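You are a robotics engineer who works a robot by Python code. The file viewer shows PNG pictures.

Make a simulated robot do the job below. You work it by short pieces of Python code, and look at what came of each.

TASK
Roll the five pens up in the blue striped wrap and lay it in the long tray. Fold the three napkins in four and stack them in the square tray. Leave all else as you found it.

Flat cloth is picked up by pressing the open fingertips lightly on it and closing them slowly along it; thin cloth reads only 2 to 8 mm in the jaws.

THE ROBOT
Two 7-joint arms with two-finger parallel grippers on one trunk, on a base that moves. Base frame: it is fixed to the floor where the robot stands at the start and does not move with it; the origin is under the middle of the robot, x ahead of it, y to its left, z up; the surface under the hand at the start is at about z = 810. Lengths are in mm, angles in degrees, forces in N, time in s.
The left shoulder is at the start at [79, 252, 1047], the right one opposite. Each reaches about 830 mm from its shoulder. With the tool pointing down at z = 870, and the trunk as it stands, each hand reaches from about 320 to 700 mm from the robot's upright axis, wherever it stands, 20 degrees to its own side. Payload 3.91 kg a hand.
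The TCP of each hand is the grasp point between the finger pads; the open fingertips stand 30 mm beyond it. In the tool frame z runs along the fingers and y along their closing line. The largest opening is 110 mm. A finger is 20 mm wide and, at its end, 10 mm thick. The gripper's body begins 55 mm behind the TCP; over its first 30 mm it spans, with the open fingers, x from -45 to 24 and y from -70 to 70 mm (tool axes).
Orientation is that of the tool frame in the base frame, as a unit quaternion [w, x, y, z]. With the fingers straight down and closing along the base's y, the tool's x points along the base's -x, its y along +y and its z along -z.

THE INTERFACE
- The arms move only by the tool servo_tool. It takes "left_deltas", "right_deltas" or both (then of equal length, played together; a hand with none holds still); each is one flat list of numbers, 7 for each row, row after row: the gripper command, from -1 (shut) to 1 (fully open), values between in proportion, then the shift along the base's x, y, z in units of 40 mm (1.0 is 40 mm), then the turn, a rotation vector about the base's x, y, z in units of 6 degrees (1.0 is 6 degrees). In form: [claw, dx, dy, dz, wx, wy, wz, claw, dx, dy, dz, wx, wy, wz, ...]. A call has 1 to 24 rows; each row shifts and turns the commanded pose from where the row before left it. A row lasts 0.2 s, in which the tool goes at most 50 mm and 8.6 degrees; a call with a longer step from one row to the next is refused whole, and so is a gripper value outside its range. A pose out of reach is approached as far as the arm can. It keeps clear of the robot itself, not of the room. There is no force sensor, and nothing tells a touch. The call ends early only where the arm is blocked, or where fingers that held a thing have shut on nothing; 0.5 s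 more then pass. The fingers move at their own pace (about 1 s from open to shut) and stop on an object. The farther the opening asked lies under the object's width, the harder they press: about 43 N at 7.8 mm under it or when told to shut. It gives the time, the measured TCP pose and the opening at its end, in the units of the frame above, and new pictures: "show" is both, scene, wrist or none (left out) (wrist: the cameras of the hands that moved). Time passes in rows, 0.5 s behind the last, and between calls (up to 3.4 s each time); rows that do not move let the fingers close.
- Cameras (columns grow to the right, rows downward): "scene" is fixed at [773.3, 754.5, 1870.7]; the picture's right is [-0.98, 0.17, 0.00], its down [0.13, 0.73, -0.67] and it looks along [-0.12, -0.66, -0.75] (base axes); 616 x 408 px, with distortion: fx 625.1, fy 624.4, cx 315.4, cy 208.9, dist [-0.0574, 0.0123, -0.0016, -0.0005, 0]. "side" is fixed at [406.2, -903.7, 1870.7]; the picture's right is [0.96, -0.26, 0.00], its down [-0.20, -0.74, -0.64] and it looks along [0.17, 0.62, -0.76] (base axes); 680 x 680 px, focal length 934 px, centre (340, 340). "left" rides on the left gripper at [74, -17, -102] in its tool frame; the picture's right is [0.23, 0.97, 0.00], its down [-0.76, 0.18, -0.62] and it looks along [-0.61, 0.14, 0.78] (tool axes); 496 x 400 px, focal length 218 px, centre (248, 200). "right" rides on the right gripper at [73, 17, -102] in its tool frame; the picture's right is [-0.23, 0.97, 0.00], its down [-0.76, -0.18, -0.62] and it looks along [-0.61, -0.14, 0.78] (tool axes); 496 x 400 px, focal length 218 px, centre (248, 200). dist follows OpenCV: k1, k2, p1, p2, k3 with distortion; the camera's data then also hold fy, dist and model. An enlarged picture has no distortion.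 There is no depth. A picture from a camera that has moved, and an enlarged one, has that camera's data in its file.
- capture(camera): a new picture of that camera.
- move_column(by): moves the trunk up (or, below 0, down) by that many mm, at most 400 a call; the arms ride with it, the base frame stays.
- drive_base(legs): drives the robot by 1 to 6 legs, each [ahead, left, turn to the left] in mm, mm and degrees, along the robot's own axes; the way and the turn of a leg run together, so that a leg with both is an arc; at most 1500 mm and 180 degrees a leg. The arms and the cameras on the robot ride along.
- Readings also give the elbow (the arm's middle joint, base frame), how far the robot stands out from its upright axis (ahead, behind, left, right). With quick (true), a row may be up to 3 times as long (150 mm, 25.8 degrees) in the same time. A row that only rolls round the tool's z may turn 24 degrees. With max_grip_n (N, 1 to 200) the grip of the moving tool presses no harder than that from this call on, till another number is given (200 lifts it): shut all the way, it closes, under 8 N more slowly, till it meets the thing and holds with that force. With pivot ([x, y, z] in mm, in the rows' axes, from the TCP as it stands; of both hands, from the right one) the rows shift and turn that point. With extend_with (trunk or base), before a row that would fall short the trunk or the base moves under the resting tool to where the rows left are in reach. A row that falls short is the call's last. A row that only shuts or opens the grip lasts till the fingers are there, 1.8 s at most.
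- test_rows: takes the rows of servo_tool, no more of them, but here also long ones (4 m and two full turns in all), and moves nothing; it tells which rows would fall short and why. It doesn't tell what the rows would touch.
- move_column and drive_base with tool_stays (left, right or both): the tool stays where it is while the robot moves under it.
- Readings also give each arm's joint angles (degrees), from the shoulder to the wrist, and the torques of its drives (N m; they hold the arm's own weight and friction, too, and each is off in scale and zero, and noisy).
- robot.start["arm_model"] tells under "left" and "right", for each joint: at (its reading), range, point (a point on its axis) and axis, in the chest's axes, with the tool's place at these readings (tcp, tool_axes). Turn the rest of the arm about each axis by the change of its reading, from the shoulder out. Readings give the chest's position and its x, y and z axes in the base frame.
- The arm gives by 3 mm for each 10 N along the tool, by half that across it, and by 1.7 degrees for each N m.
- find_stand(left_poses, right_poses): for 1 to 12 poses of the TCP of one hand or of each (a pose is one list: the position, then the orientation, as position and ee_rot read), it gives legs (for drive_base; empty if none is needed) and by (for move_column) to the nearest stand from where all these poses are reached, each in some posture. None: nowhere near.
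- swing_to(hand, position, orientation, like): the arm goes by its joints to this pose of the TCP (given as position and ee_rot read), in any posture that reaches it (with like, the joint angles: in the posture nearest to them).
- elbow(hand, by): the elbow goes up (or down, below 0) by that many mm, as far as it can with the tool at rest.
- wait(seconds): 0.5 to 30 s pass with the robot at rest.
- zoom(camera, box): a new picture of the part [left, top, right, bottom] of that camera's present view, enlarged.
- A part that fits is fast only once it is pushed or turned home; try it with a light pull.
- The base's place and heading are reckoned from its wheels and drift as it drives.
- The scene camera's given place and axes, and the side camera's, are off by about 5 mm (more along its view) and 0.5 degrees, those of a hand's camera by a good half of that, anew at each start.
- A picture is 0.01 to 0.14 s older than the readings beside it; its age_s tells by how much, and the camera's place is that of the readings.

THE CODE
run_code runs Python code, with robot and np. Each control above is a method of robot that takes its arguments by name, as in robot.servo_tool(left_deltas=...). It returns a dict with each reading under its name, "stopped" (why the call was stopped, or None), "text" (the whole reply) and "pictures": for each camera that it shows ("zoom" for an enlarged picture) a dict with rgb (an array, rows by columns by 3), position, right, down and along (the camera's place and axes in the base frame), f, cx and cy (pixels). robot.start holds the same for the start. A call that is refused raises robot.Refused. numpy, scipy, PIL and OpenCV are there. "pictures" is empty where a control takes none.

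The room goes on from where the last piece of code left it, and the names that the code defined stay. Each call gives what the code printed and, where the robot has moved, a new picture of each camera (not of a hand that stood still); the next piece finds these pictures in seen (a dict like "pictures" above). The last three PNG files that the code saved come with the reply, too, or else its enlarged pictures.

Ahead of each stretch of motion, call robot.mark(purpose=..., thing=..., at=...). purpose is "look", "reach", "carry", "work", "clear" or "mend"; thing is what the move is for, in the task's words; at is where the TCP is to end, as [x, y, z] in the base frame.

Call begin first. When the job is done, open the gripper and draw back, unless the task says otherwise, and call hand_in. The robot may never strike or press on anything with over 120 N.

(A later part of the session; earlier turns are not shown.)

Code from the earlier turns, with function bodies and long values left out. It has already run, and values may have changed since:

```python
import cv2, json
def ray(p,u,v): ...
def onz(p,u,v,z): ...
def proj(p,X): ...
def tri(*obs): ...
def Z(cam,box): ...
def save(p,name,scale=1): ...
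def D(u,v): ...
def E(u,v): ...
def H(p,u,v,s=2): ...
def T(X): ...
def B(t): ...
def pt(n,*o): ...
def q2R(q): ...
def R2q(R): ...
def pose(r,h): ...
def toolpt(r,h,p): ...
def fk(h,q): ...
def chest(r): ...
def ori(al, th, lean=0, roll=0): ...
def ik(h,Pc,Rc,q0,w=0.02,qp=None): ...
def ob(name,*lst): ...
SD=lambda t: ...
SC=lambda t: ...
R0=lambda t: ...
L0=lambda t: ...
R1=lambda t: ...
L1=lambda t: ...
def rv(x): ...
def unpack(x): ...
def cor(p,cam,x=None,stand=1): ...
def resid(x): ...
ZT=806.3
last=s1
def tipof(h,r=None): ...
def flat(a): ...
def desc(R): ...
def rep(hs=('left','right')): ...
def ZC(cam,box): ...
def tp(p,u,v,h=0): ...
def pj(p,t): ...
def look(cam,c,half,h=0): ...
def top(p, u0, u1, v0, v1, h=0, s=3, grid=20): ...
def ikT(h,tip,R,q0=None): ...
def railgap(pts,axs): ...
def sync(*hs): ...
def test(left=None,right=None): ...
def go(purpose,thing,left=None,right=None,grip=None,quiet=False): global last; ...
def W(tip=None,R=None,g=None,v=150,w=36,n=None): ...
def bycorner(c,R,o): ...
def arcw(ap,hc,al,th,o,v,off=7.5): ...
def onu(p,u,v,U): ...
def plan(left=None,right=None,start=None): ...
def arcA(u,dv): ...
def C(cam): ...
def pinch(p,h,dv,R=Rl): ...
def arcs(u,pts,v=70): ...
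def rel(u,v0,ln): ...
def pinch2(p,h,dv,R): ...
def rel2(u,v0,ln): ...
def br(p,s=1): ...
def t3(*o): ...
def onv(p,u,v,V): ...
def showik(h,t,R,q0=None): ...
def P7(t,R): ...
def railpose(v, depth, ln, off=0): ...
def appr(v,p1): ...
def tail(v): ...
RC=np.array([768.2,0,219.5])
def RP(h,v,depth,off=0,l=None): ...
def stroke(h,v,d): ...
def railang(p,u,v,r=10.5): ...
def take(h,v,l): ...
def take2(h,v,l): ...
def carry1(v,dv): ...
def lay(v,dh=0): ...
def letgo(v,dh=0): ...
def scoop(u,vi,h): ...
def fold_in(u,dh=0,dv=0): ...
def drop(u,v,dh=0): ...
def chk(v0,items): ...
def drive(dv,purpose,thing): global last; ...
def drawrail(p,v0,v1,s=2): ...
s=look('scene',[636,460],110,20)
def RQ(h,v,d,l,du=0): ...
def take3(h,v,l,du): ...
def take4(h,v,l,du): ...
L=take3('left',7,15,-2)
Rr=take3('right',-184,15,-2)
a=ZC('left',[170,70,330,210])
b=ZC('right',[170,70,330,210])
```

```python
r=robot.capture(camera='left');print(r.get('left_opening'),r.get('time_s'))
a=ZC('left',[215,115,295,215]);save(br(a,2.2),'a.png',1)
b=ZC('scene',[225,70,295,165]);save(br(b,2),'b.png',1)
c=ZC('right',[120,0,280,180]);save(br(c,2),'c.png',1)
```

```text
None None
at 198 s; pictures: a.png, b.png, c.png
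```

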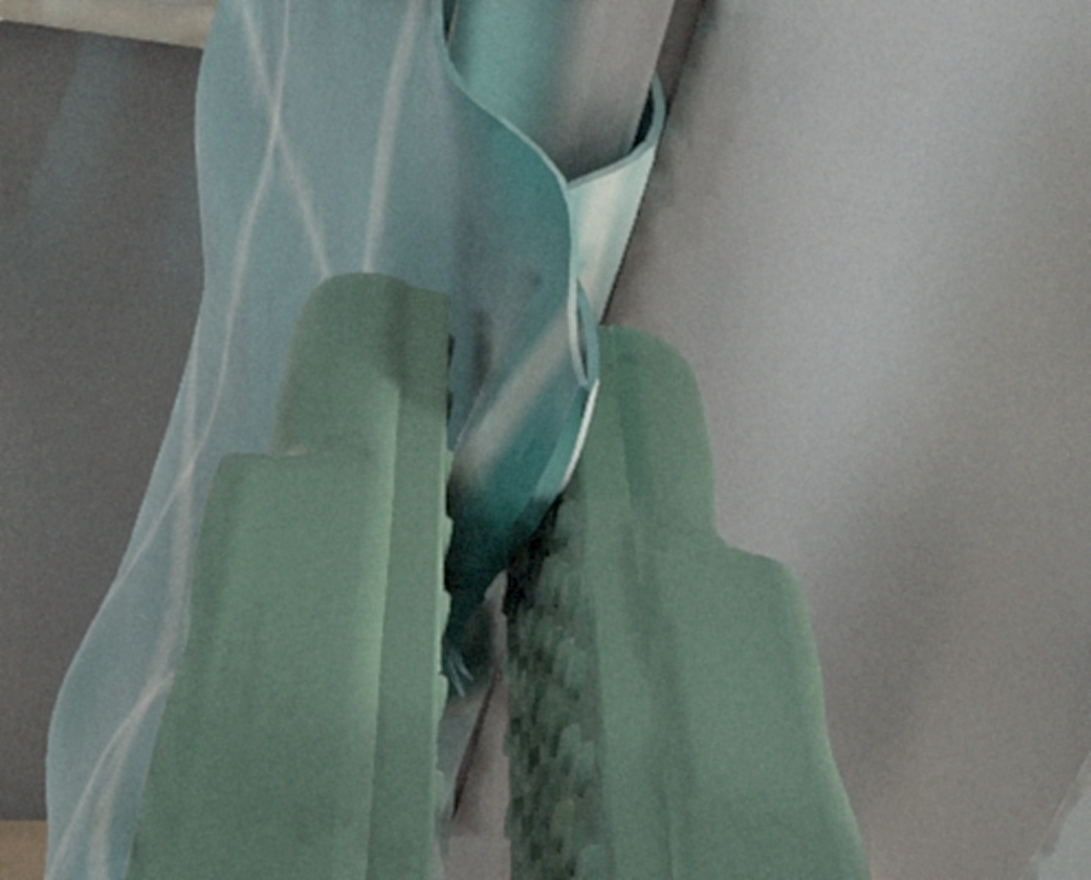

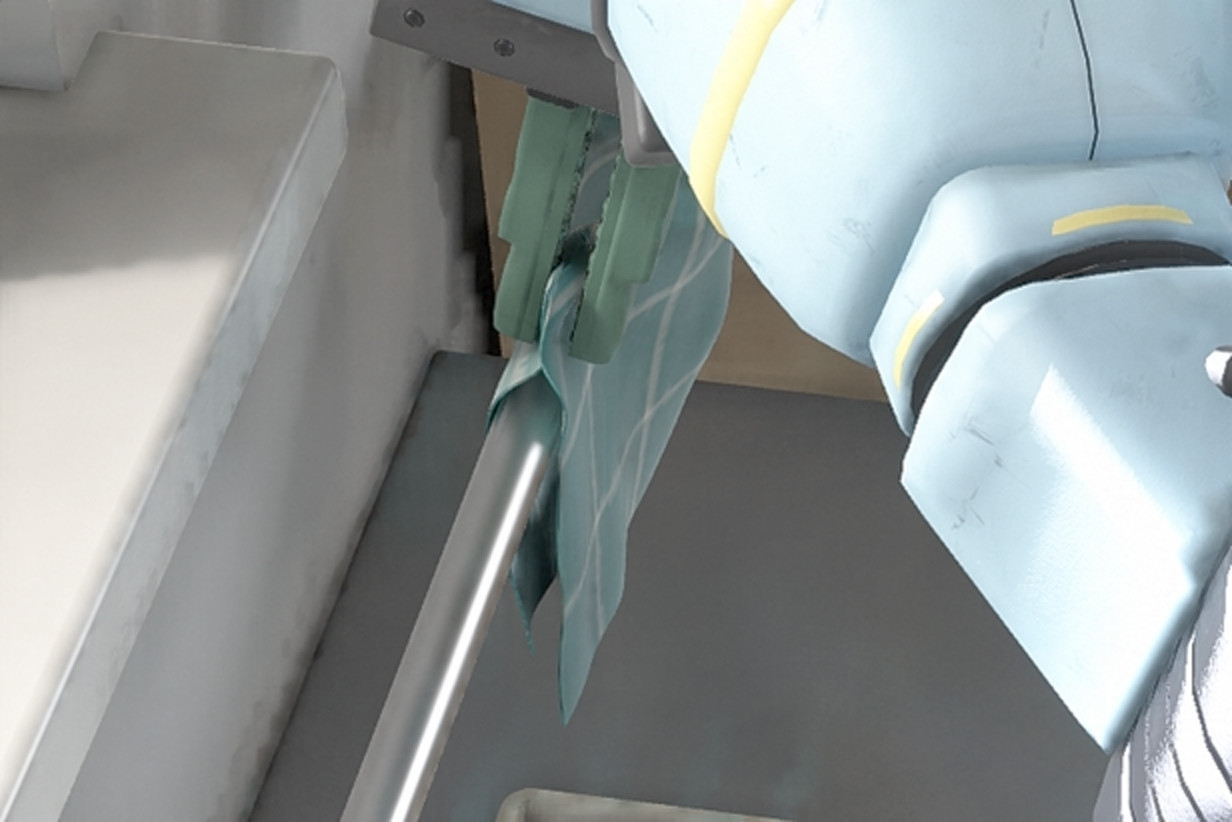

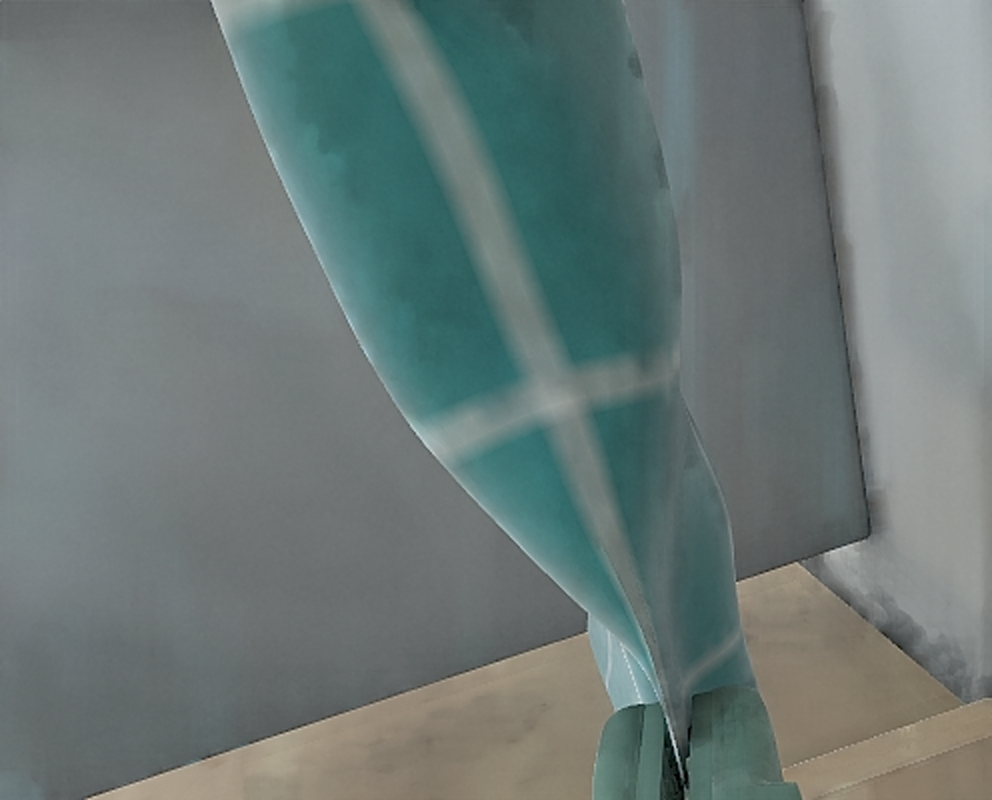

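```python
a=ZC('left',[200,60,280,140]);save(br(a,2),'a.png',1)
s1=ZC('side',[420,470,490,550]);save(br(s1,1.3),'c.png',1)
```

```text
at 198 s; pictures: a.png, c.png
```

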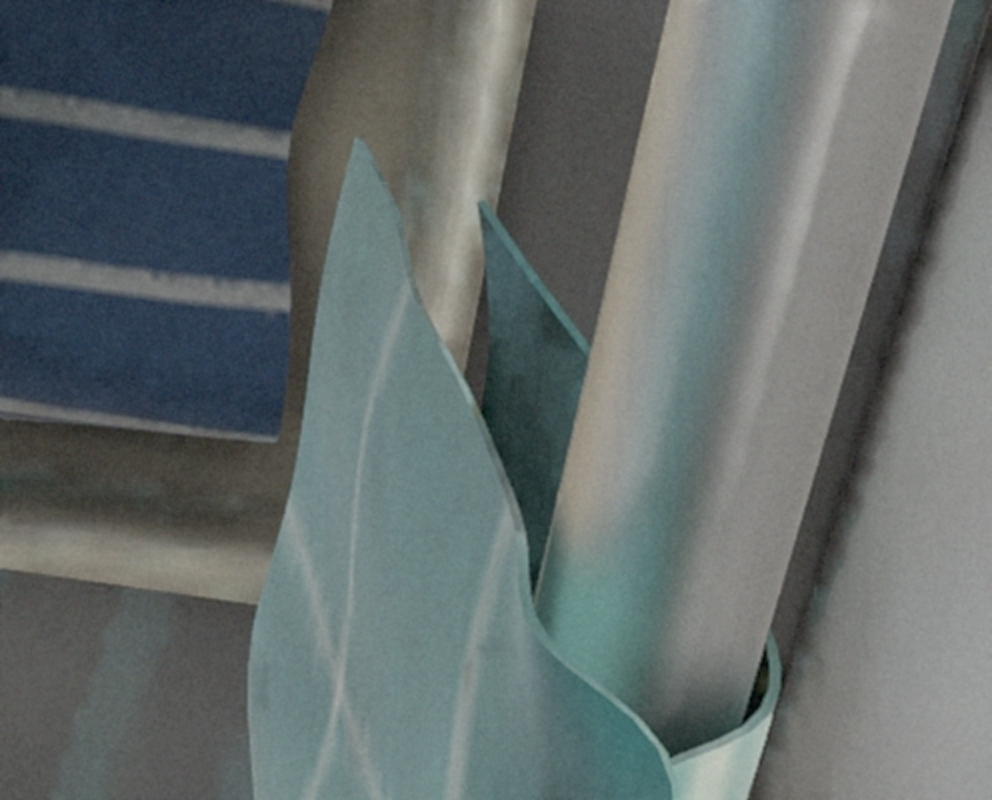

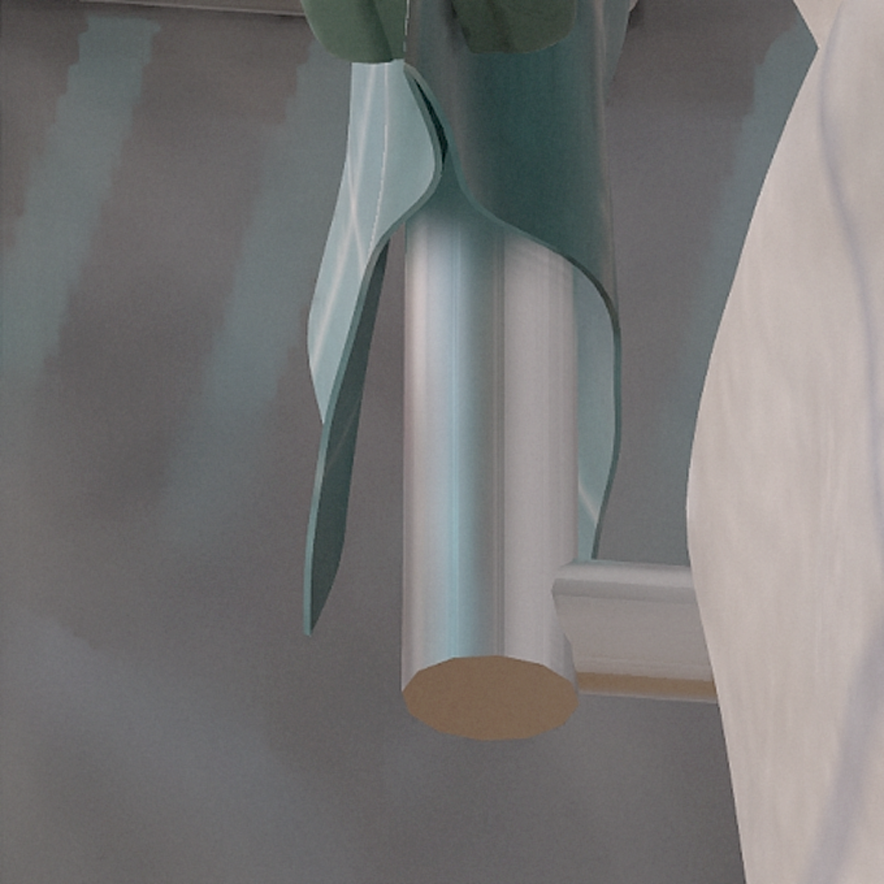

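```python
print(t3((a,358/2,138/2),(b,567/2,723/2)),t3((a,480/2,202/2),(b,531/2,651/2)))
print(onv(s1,308/1.3,635/1.3,-203))
```

```text
(array([762.3,  37.8, 132. ]), [0.3, 0.3]) (array([768.7,  39.2, 156.5]), [0.2, 0.2])
[ 757.4 -203.   145.2]
at 198 s; pictures: none, as the robot has not moved
```

```python
def off(v,dv): return [W([742,v+dv*.4,283],ori(-90,0,19),v=90),W([668,v+dv,312],ori(-90,0,25),v=120)]
L=off(7,4);Rr=off(-184,-3)
test(L,Rr)
ok=go('carry','green napkin',L,Rr,grip=14)
a=ZC('left',[150,40,330,210]);b=ZC('right',[150,0,330,210])
save(np.hstack([br(a,1.6),br(b,1.6)]),'a.png',1)
if ok and last['left_opening']>1.5 and last['right_opening']>1.5: drive(292,'carry','green napkin')
```

```text
7 rows every row is in reach
t 200.7 7 rows
left tip [667.7  10.  311.6] z [0.42, 0.0, -0.91] y [0.91, 0.0, 0.42] open 2.3 q [152.5, 6.2, -78.7, 81.7, 92.6, -102.5, -13.7] elbow [ 512.  293. 1215.] tau [15.27, 3.51, 6.78, -2.75, -0.49, 0.06, -0.06]
right tip [ 668.3 -187.7  311.5] z [0.42, 0.0, -0.91] y [0.91, -0.0, 0.42] open 2.3 q [149.9, 44.1, -75.5, 103.0, -85.0, 104.9, -30.2] elbow [ 451. -428. 1169.] tau [13.2, -1.88, 7.48, -2.06, -0.26, -0.19, 0.01]
left measured-commanded [-0.3 -1.  -0.4] [ 0.2 -0.   0.2]
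right measured-commanded [ 0.3 -0.7 -0.5] [ 0.2  0.1 -0. ]
stopped None [246.9, 257.5, -20.6]
left tip [667.5 307.4 311.6] z [0.42, 0.0, -0.91] y [0.91, 0.0, 0.42] open 2.3 q [152.5, 6.2, -78.7, 81.7, 92.6, -102.4, -13.8] elbow [ 511.  590. 1215.] tau [15.8, 2.14, 7.2, -2.75, -0.54, 0.11, -0.08]
right tip [668.1 109.9 311.9] z [0.42, 0.0, -0.91] y [0.91, -0.0, 0.42] open 2.3 q [149.9, 44.2, -75.5, 103.0, -85.0, 105.0, -30.2] elbow [ 452. -133. 1169.] tau [13.24, -2.28, 7.41, -2.45, -0.35, -0.19, 0.05]
at 204 s; pictures: scene, right, left, side, a.png
```

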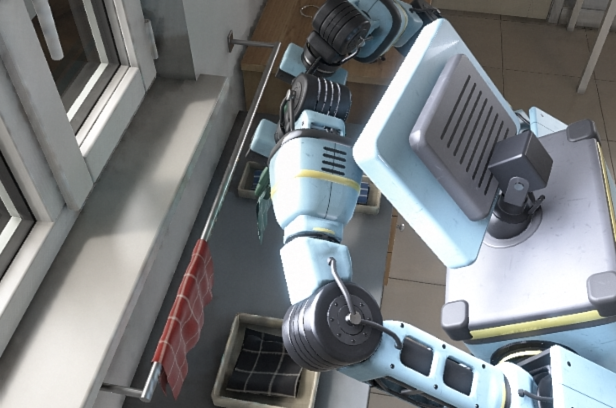

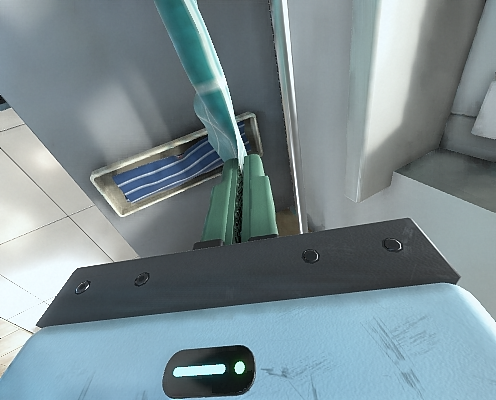

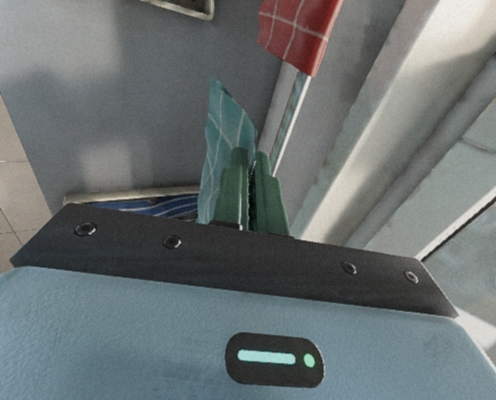

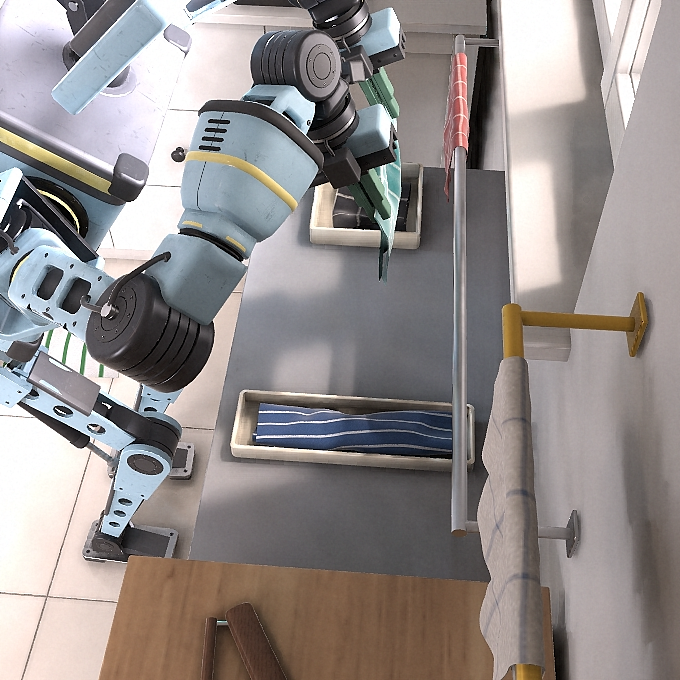

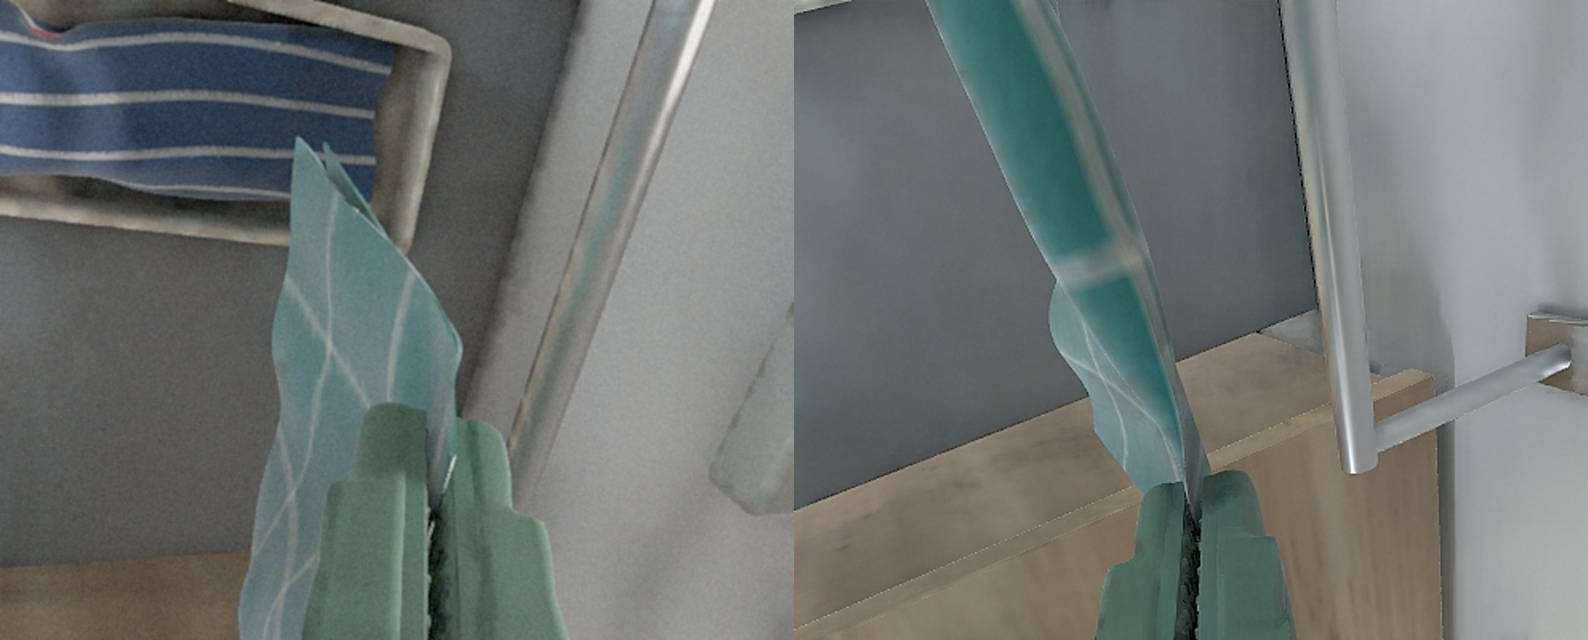

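```python
a=C('left');b=C('right')
save(np.hstack([drawrail(a,200,400,1.6),drawrail(b,-100,250,1.6)]),'a.png',1)
bz=ZC('right',[80,90,280,230]);az=ZC('left',[130,0,330,100])
s=look('side',[640,0],180,27)
save(np.hstack([br(dict(rgb=top(bz,470,820,-70,80,27,2.5))),br(dict(rgb=top(s,470,820,-70,80,27,2.5)))]),'b.png',1)
sc=look('scene',[636,460],110,20)
save(np.hstack([br(dict(rgb=top(az,640,760,340,440,36,5))),br(dict(rgb=top(sc,640,760,340,440,36,5)))]),'c.png',1)
```

```text
at 204 s; pictures: a.png, b.png, c.png
```

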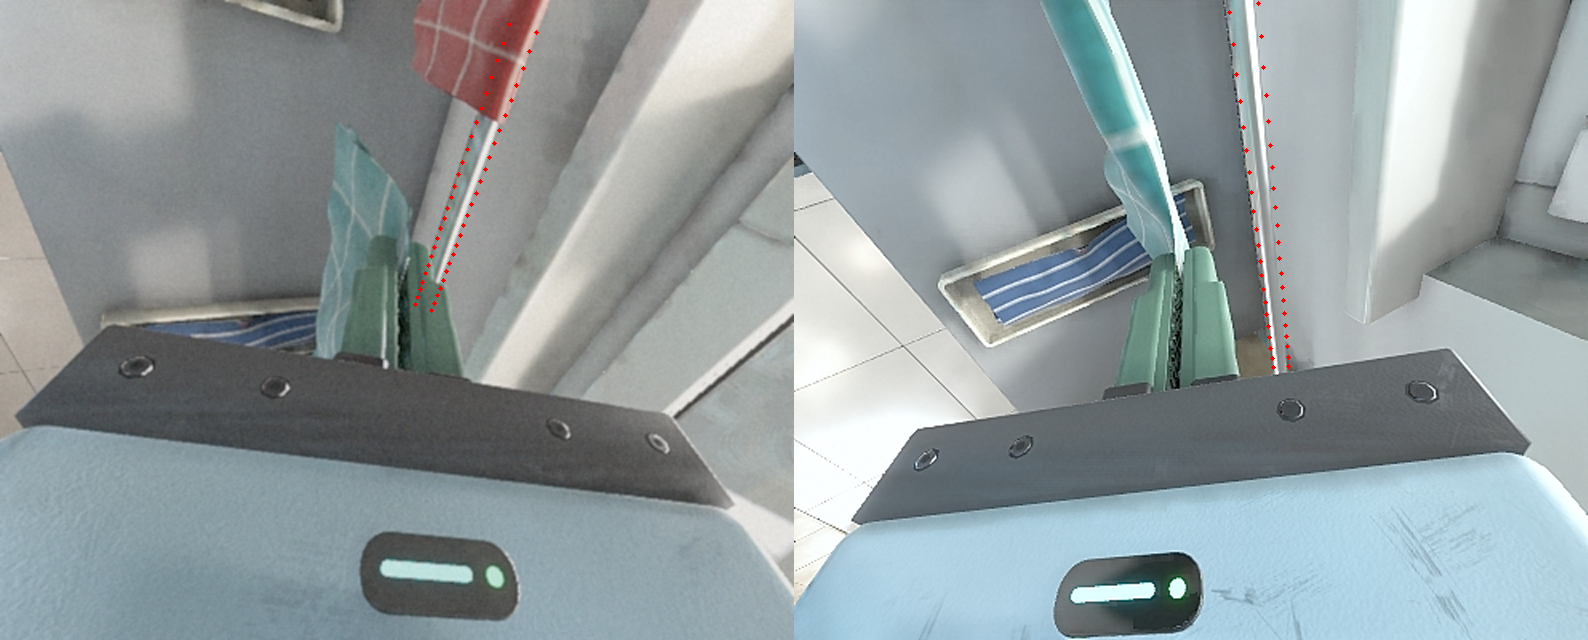

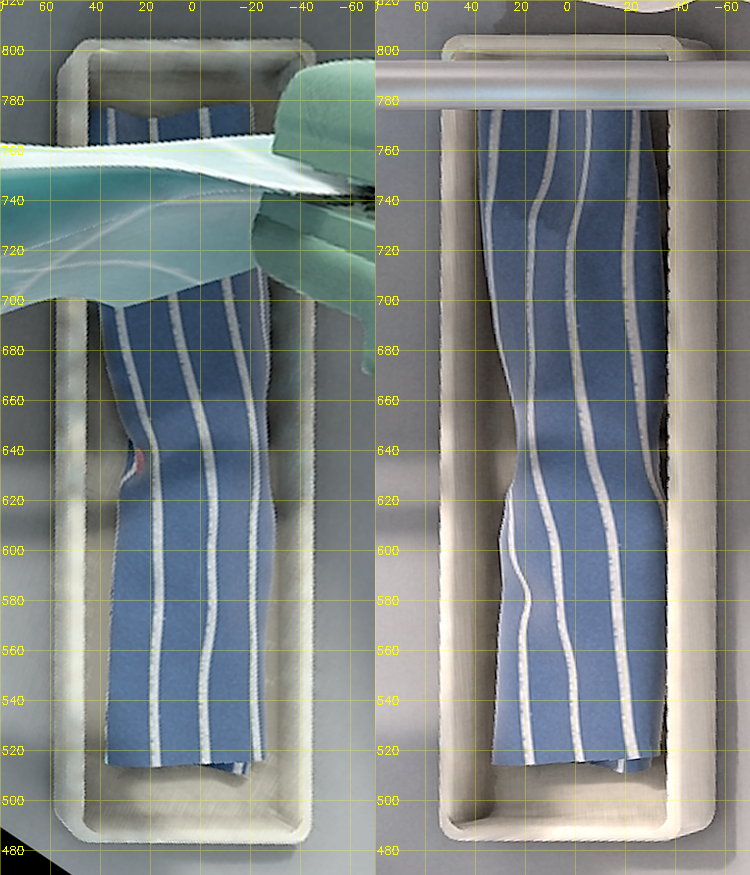

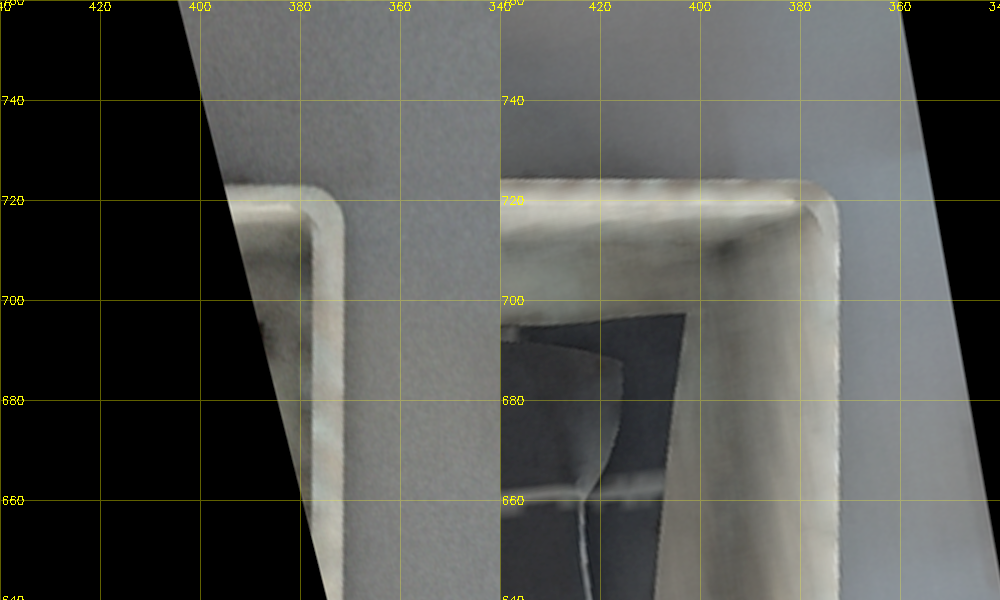

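```python
def lay2(v,dh=0,ue=600): return [W([678,v,225],ori(-90,0,28),v=150),W([716,v,145],ori(-90,0,30),v=130),W([707,v,110],ori(-90,0,30),v=110),W([ue+67,v,66],ori(-90,0,29),v=120),W([ue+22,v,28],ori(-90,0,28),v=110),W([ue,v,12+dh],ori(-90,0,28),v=70)]
def letgo2(v,dh=0,ue=600): return [W([ue-5,v,15+dh],ori(-90,0,27),18,v=40,n=2),W([ue-33,v,15+dh],ori(-90,0,16),22,v=70),W([ue-38,v,55],ori(-90,0,12),26,v=120)]
L=lay2(304,2);Rr=lay2(106,0)
test(L+letgo2(304,2),Rr+letgo2(106))
```

```text
21 rows every row is in reach
at 204 s; pictures: scene, side
```

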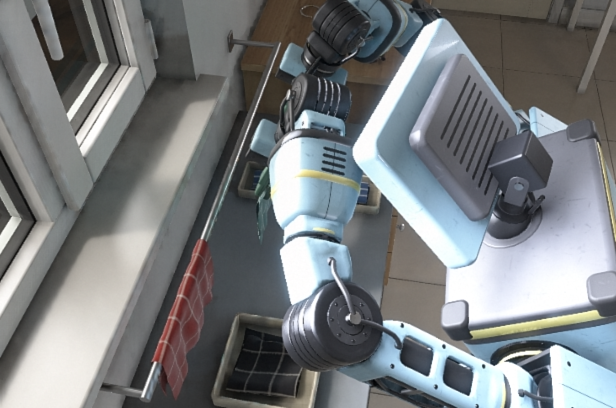

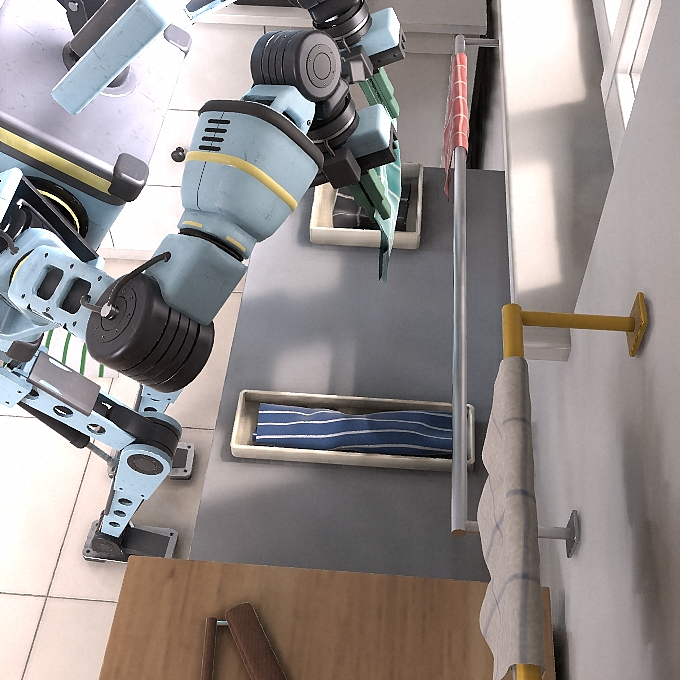

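```python
go('carry','green napkin',L,Rr,grip=14)
s=look('side',[640,200],170,0);save(br(s),'a.png',1)
s2=look('scene',[640,200],170,0);save(br(dict(rgb=top(s2,540,760,60,380,2,3))),'b.png',1)
a=ZC('left',[190,70,370,240]);save(br(a,2),'c.png',1)
```

```text
t 207.8 16 rows
left tip [600.  302.5  14.5] z [0.47, 0.0, -0.88] y [0.88, 0.0, 0.47] open 2.3 q [128.5, 8.2, -100.0, 115.6, 63.9, -88.5, 19.8] elbow [ 555.  600. 1071.] tau [14.61, 0.39, 8.17, -0.83, -0.34, -0.14, -0.11]
right tip [599.3 104.3  11.8] z [0.47, -0.0, -0.88] y [0.88, 0.0, 0.47] open 2.3 q [119.4, 59.4, -93.3, 139.9, -123.9, 83.4, -6.9] elbow [ 418. -193. 1031.] tau [10.77, 0.27, 7.62, 0.37, -0.35, -0.08, -0.04]
left measured-commanded [-0.  -1.5  0.5] [ 0.1 -0.1  0.1]
right measured-commanded [-0.7 -1.7 -0.2] [-0.1  0.2  0. ]
at 208 s; pictures: scene, right, left, side, a.png, b.png, c.png
```

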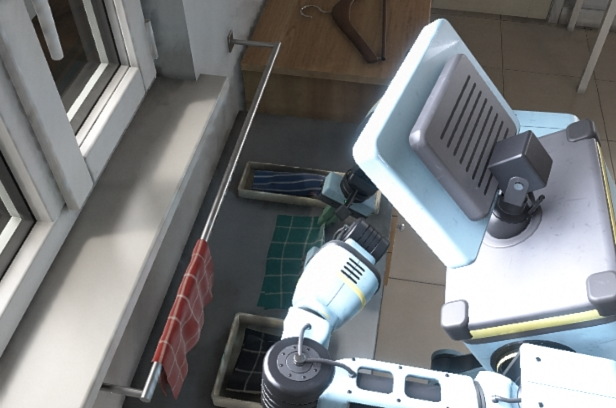

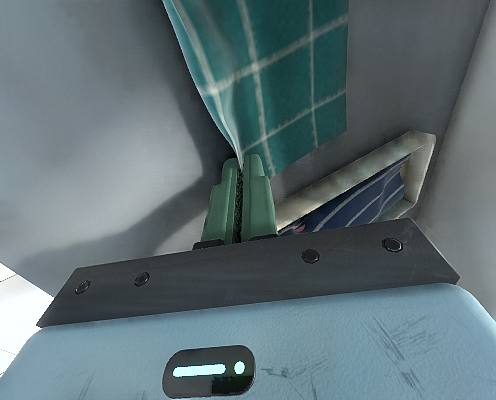

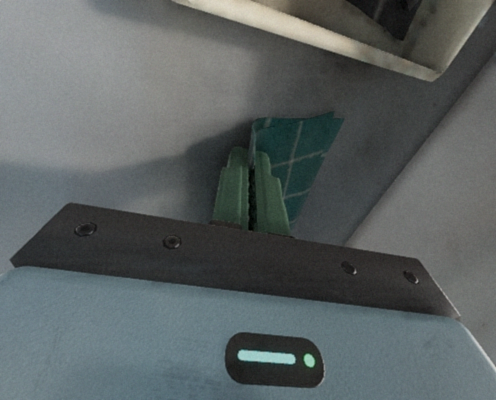

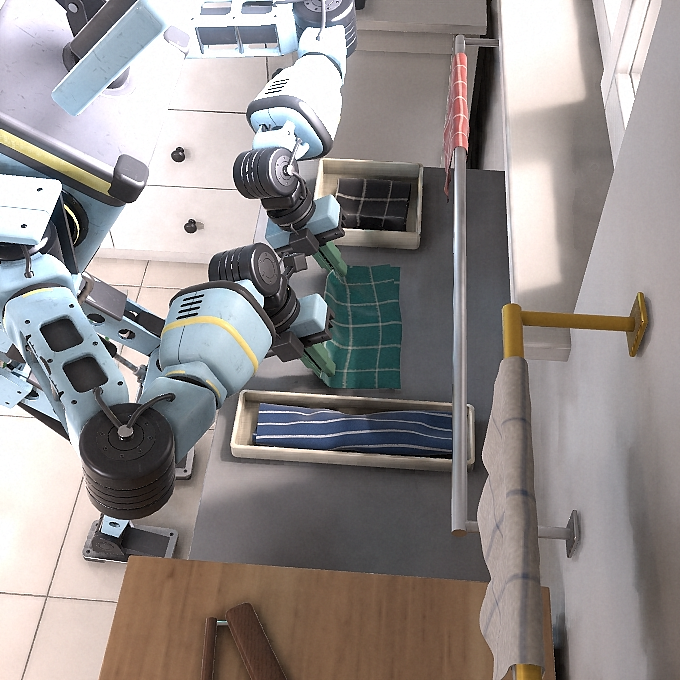

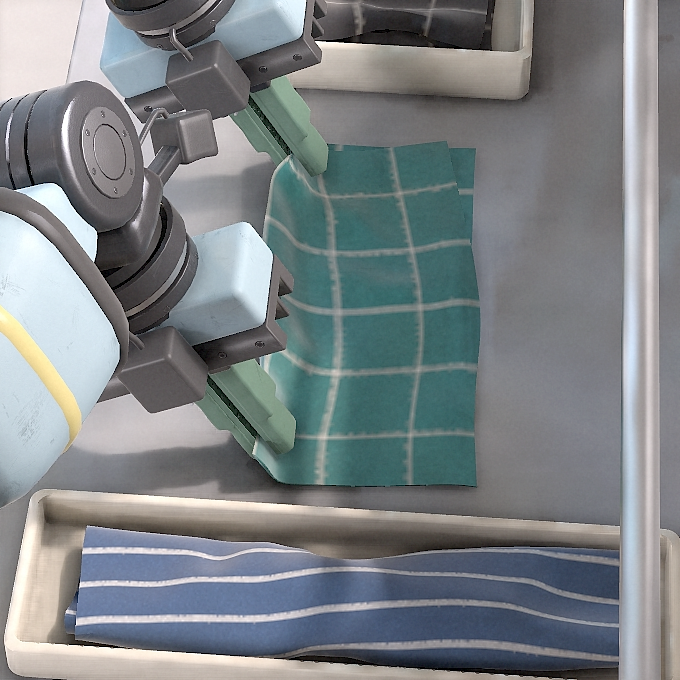

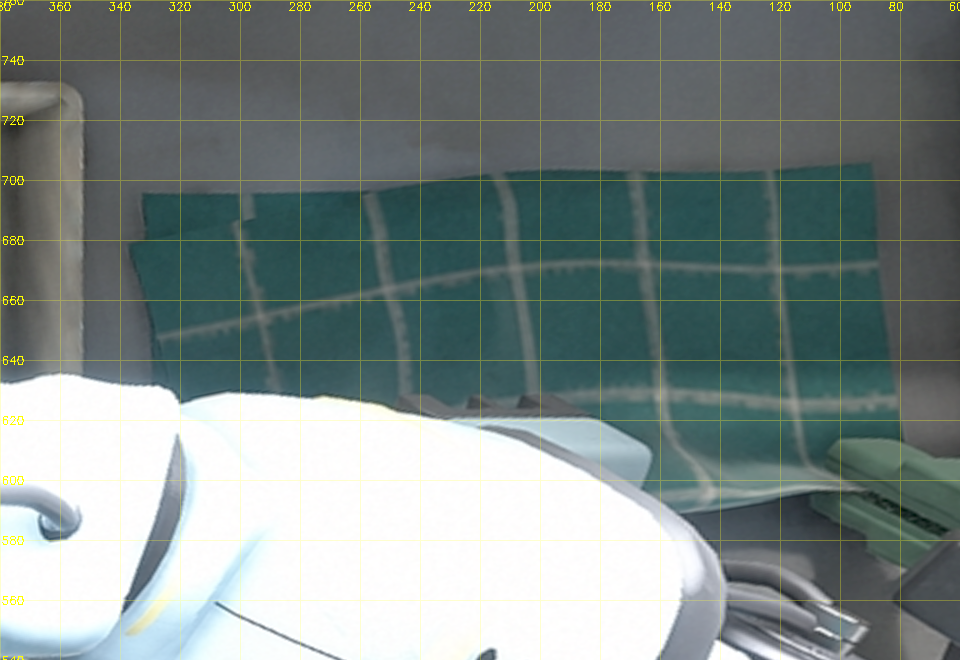

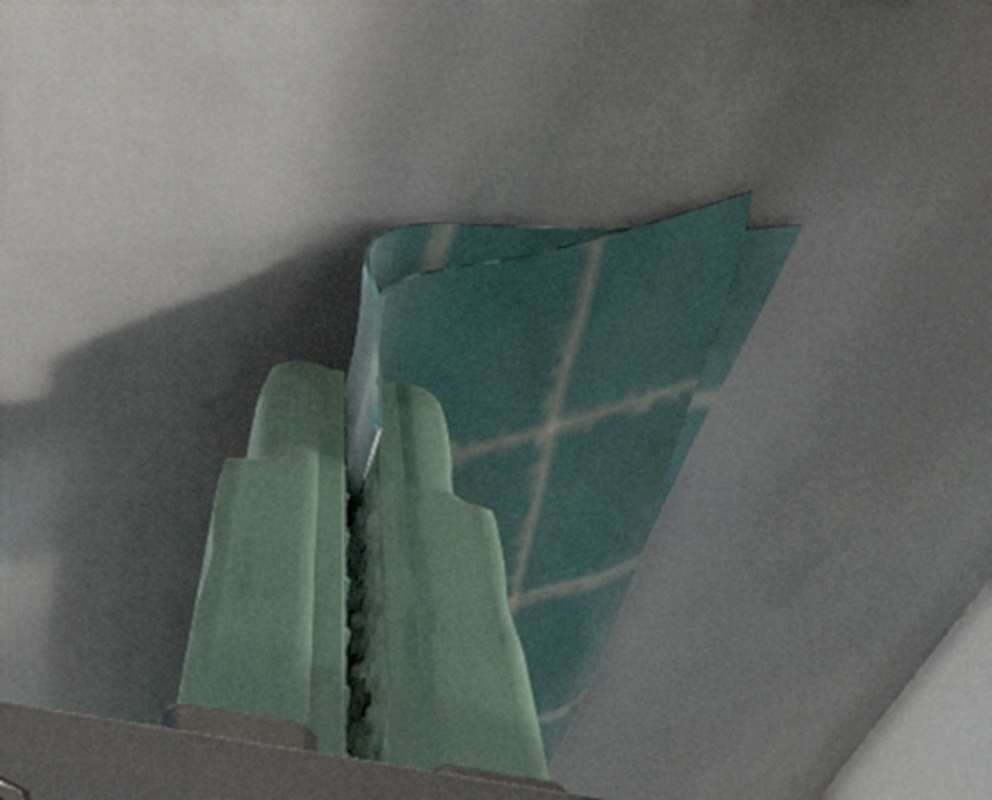

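```python
L=letgo2(304,2)+[W([600,312,105],ori(-45,0,4),36,v=160,w=42),W([632,313,55],ori(0,0,-1),42,v=120,w=42)]
Rr=letgo2(106)+[W([580,110,160],ori(-90,0,12),36,v=190),W([600,120,260],ori(-90,0,12),40,v=160)]
test(L,Rr)
go('clear','green napkin',L,Rr)
s=look('side',[640,200],170,0);save(top(s,520,760,60,380,3,3),'a.png',1)
s2=C('left');save(br(dict(rgb=top(s2,540,740,220,400,2,4))),'b.png',1)
a=ZC('left',[120,10,330,210]);save(br(a,2),'c.png',1)
```

```text
17 rows every row is in reach
t 211.7 17 rows
left tip [632.4 312.1  54.8] z [-0.0, -0.02, -1.0] y [-0.0, 1.0, -0.02] open 41.5 q [126.6, 10.8, -88.2, 91.5, 93.7, -91.2, 80.9] elbow [ 554.  614. 1067.] tau [17.3, 0.49, 8.83, -0.26, -0.09, 0.12, -0.04]
right tip [600.2 118.2 259.7] z [0.2, -0.0, -0.98] y [0.98, -0.0, 0.2] open 40.3 q [146.5, 46.1, -74.9, 111.7, -73.2, 108.5, -20.5] elbow [ 452. -141. 1153.] tau [13.19, -1.74, 7.59, -2.5, -0.21, -0.09, 0.03]
left measured-commanded [ 0.4 -0.9 -0.2] [-0.2  0.2  0.1]
right measured-commanded [ 0.2 -1.8 -0.3] [-0.2  0.3 -0. ]
at 212 s; pictures: scene, right, left, side, a.png, b.png, c.png
```

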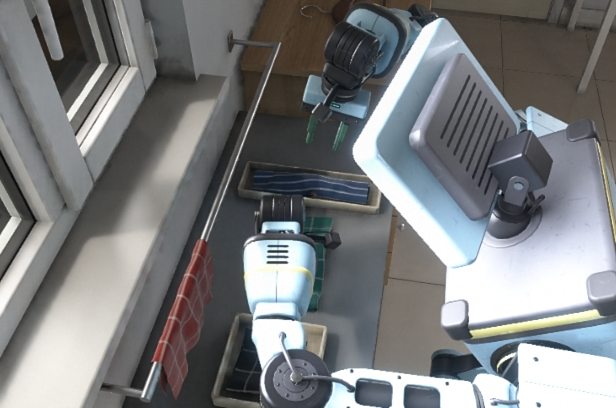

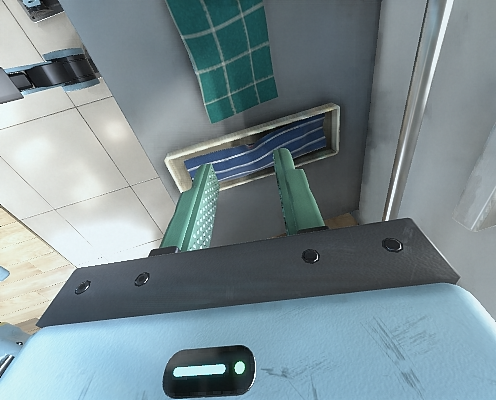

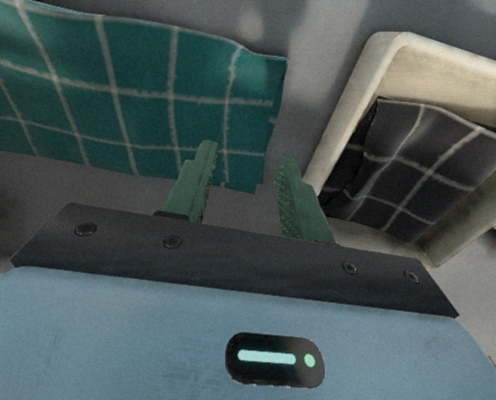

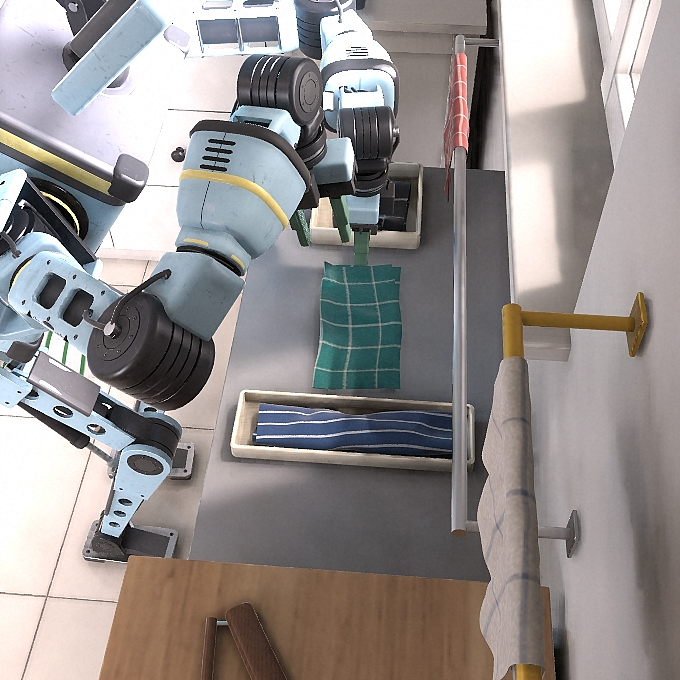

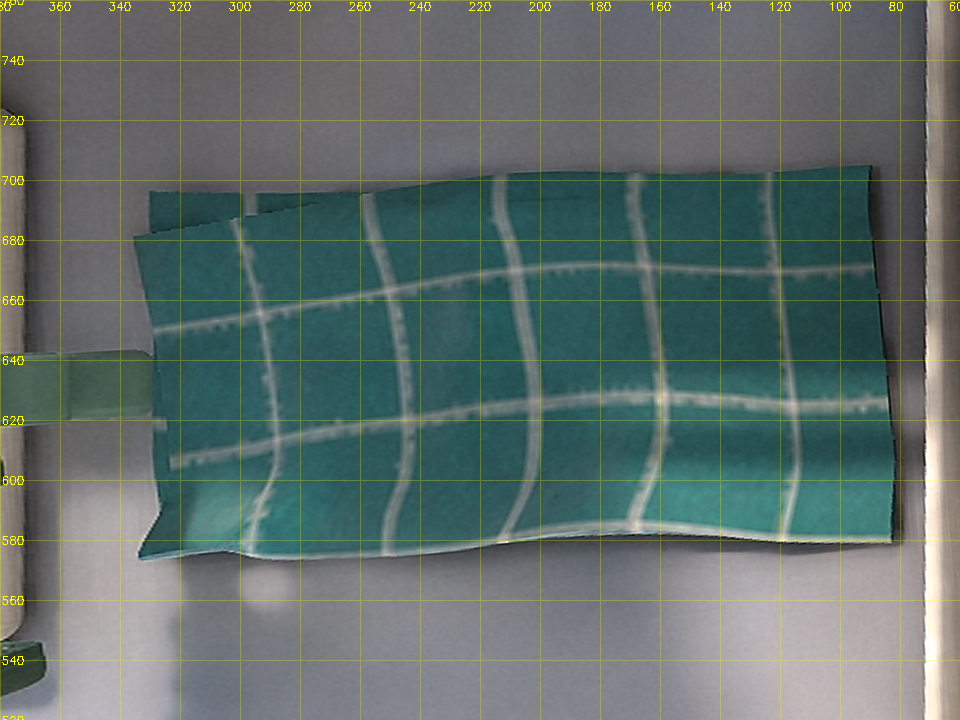

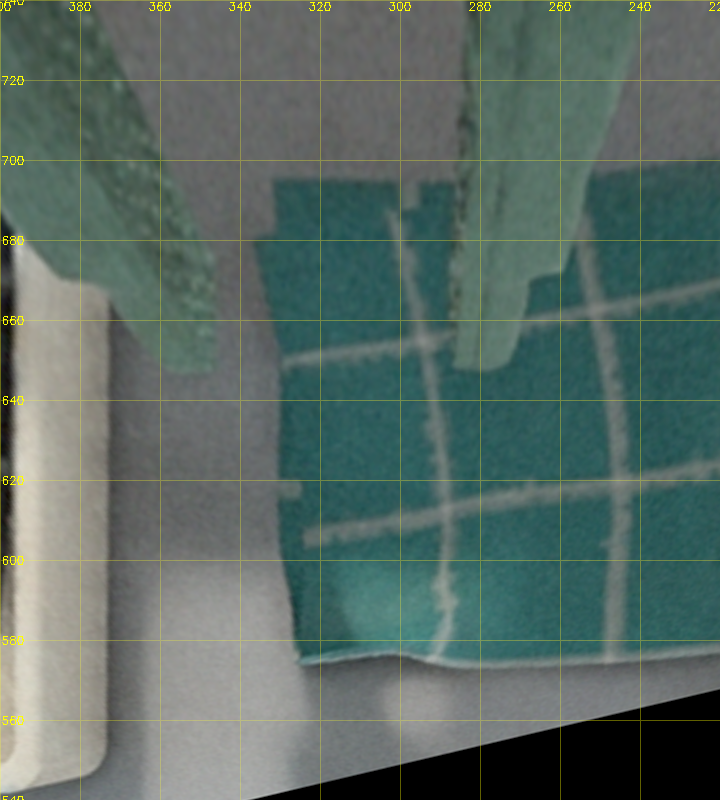

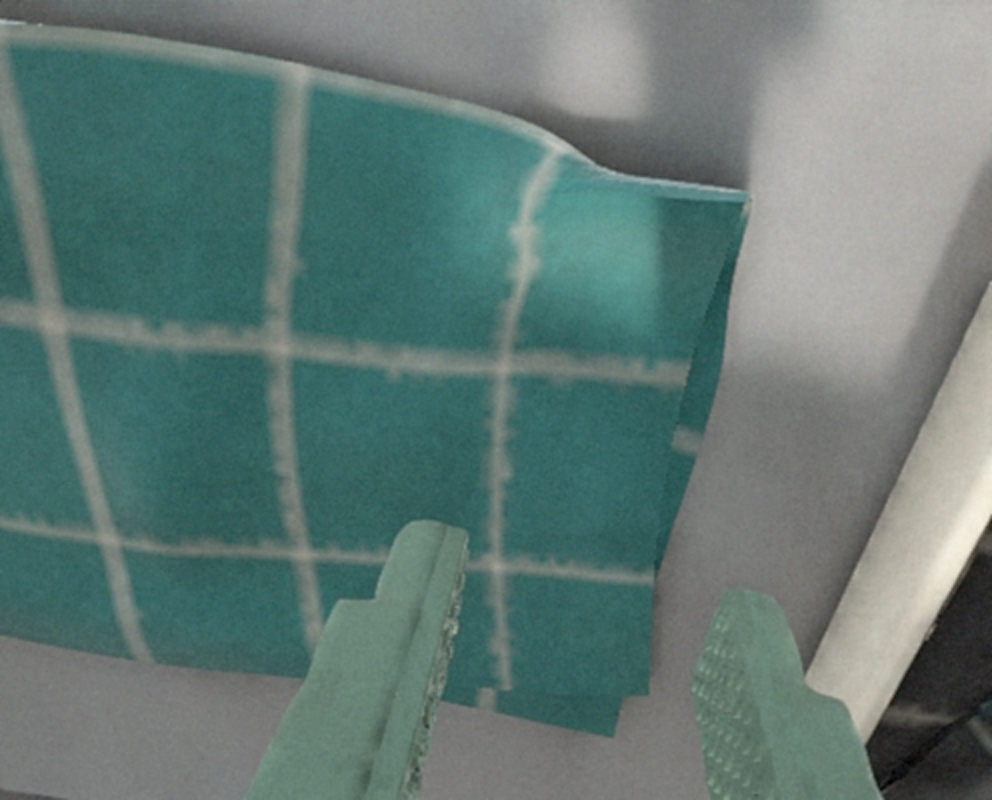

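```python
g0=38;ve=332.5+0.9;vi=ve-g0;u=635
L=[W([u,ve-g0/2,13],ori(0,0,-0.6),g0,v=90),W([u,ve-g0/2,0.5],ori(0,0,-0.6),v=25),W(n=0.5),W([u,vi+(g0-3.6)/2,0.5],ori(0,0,-1.1),g0-3.6,n=1),W([u,vi+9,0.5],ori(0,0,-1.7),18,n=4.5)]
go('reach','green napkin',left=L,grip=25)
a=ZC('left',[170,70,330,210]);save(br(a,2),'a.png',1)
```

```text
t 214.0 11 rows
left tip [635.4 304.2   5. ] z [0.0, -0.04, -1.0] y [0.0, 1.0, -0.04] open 16.8 q [122.3, 9.9, -91.6, 90.5, 89.3, -86.3, 80.5] elbow [ 555.  609. 1040.] tau [13.84, -1.36, 5.35, 0.23, -0.1, 0.28, -0.06]
left measured-commanded [ 0.4 -0.2  4.5] [-0.4 -0.3 -0.1]
at 214 s; pictures: scene, left, side, a.png
```

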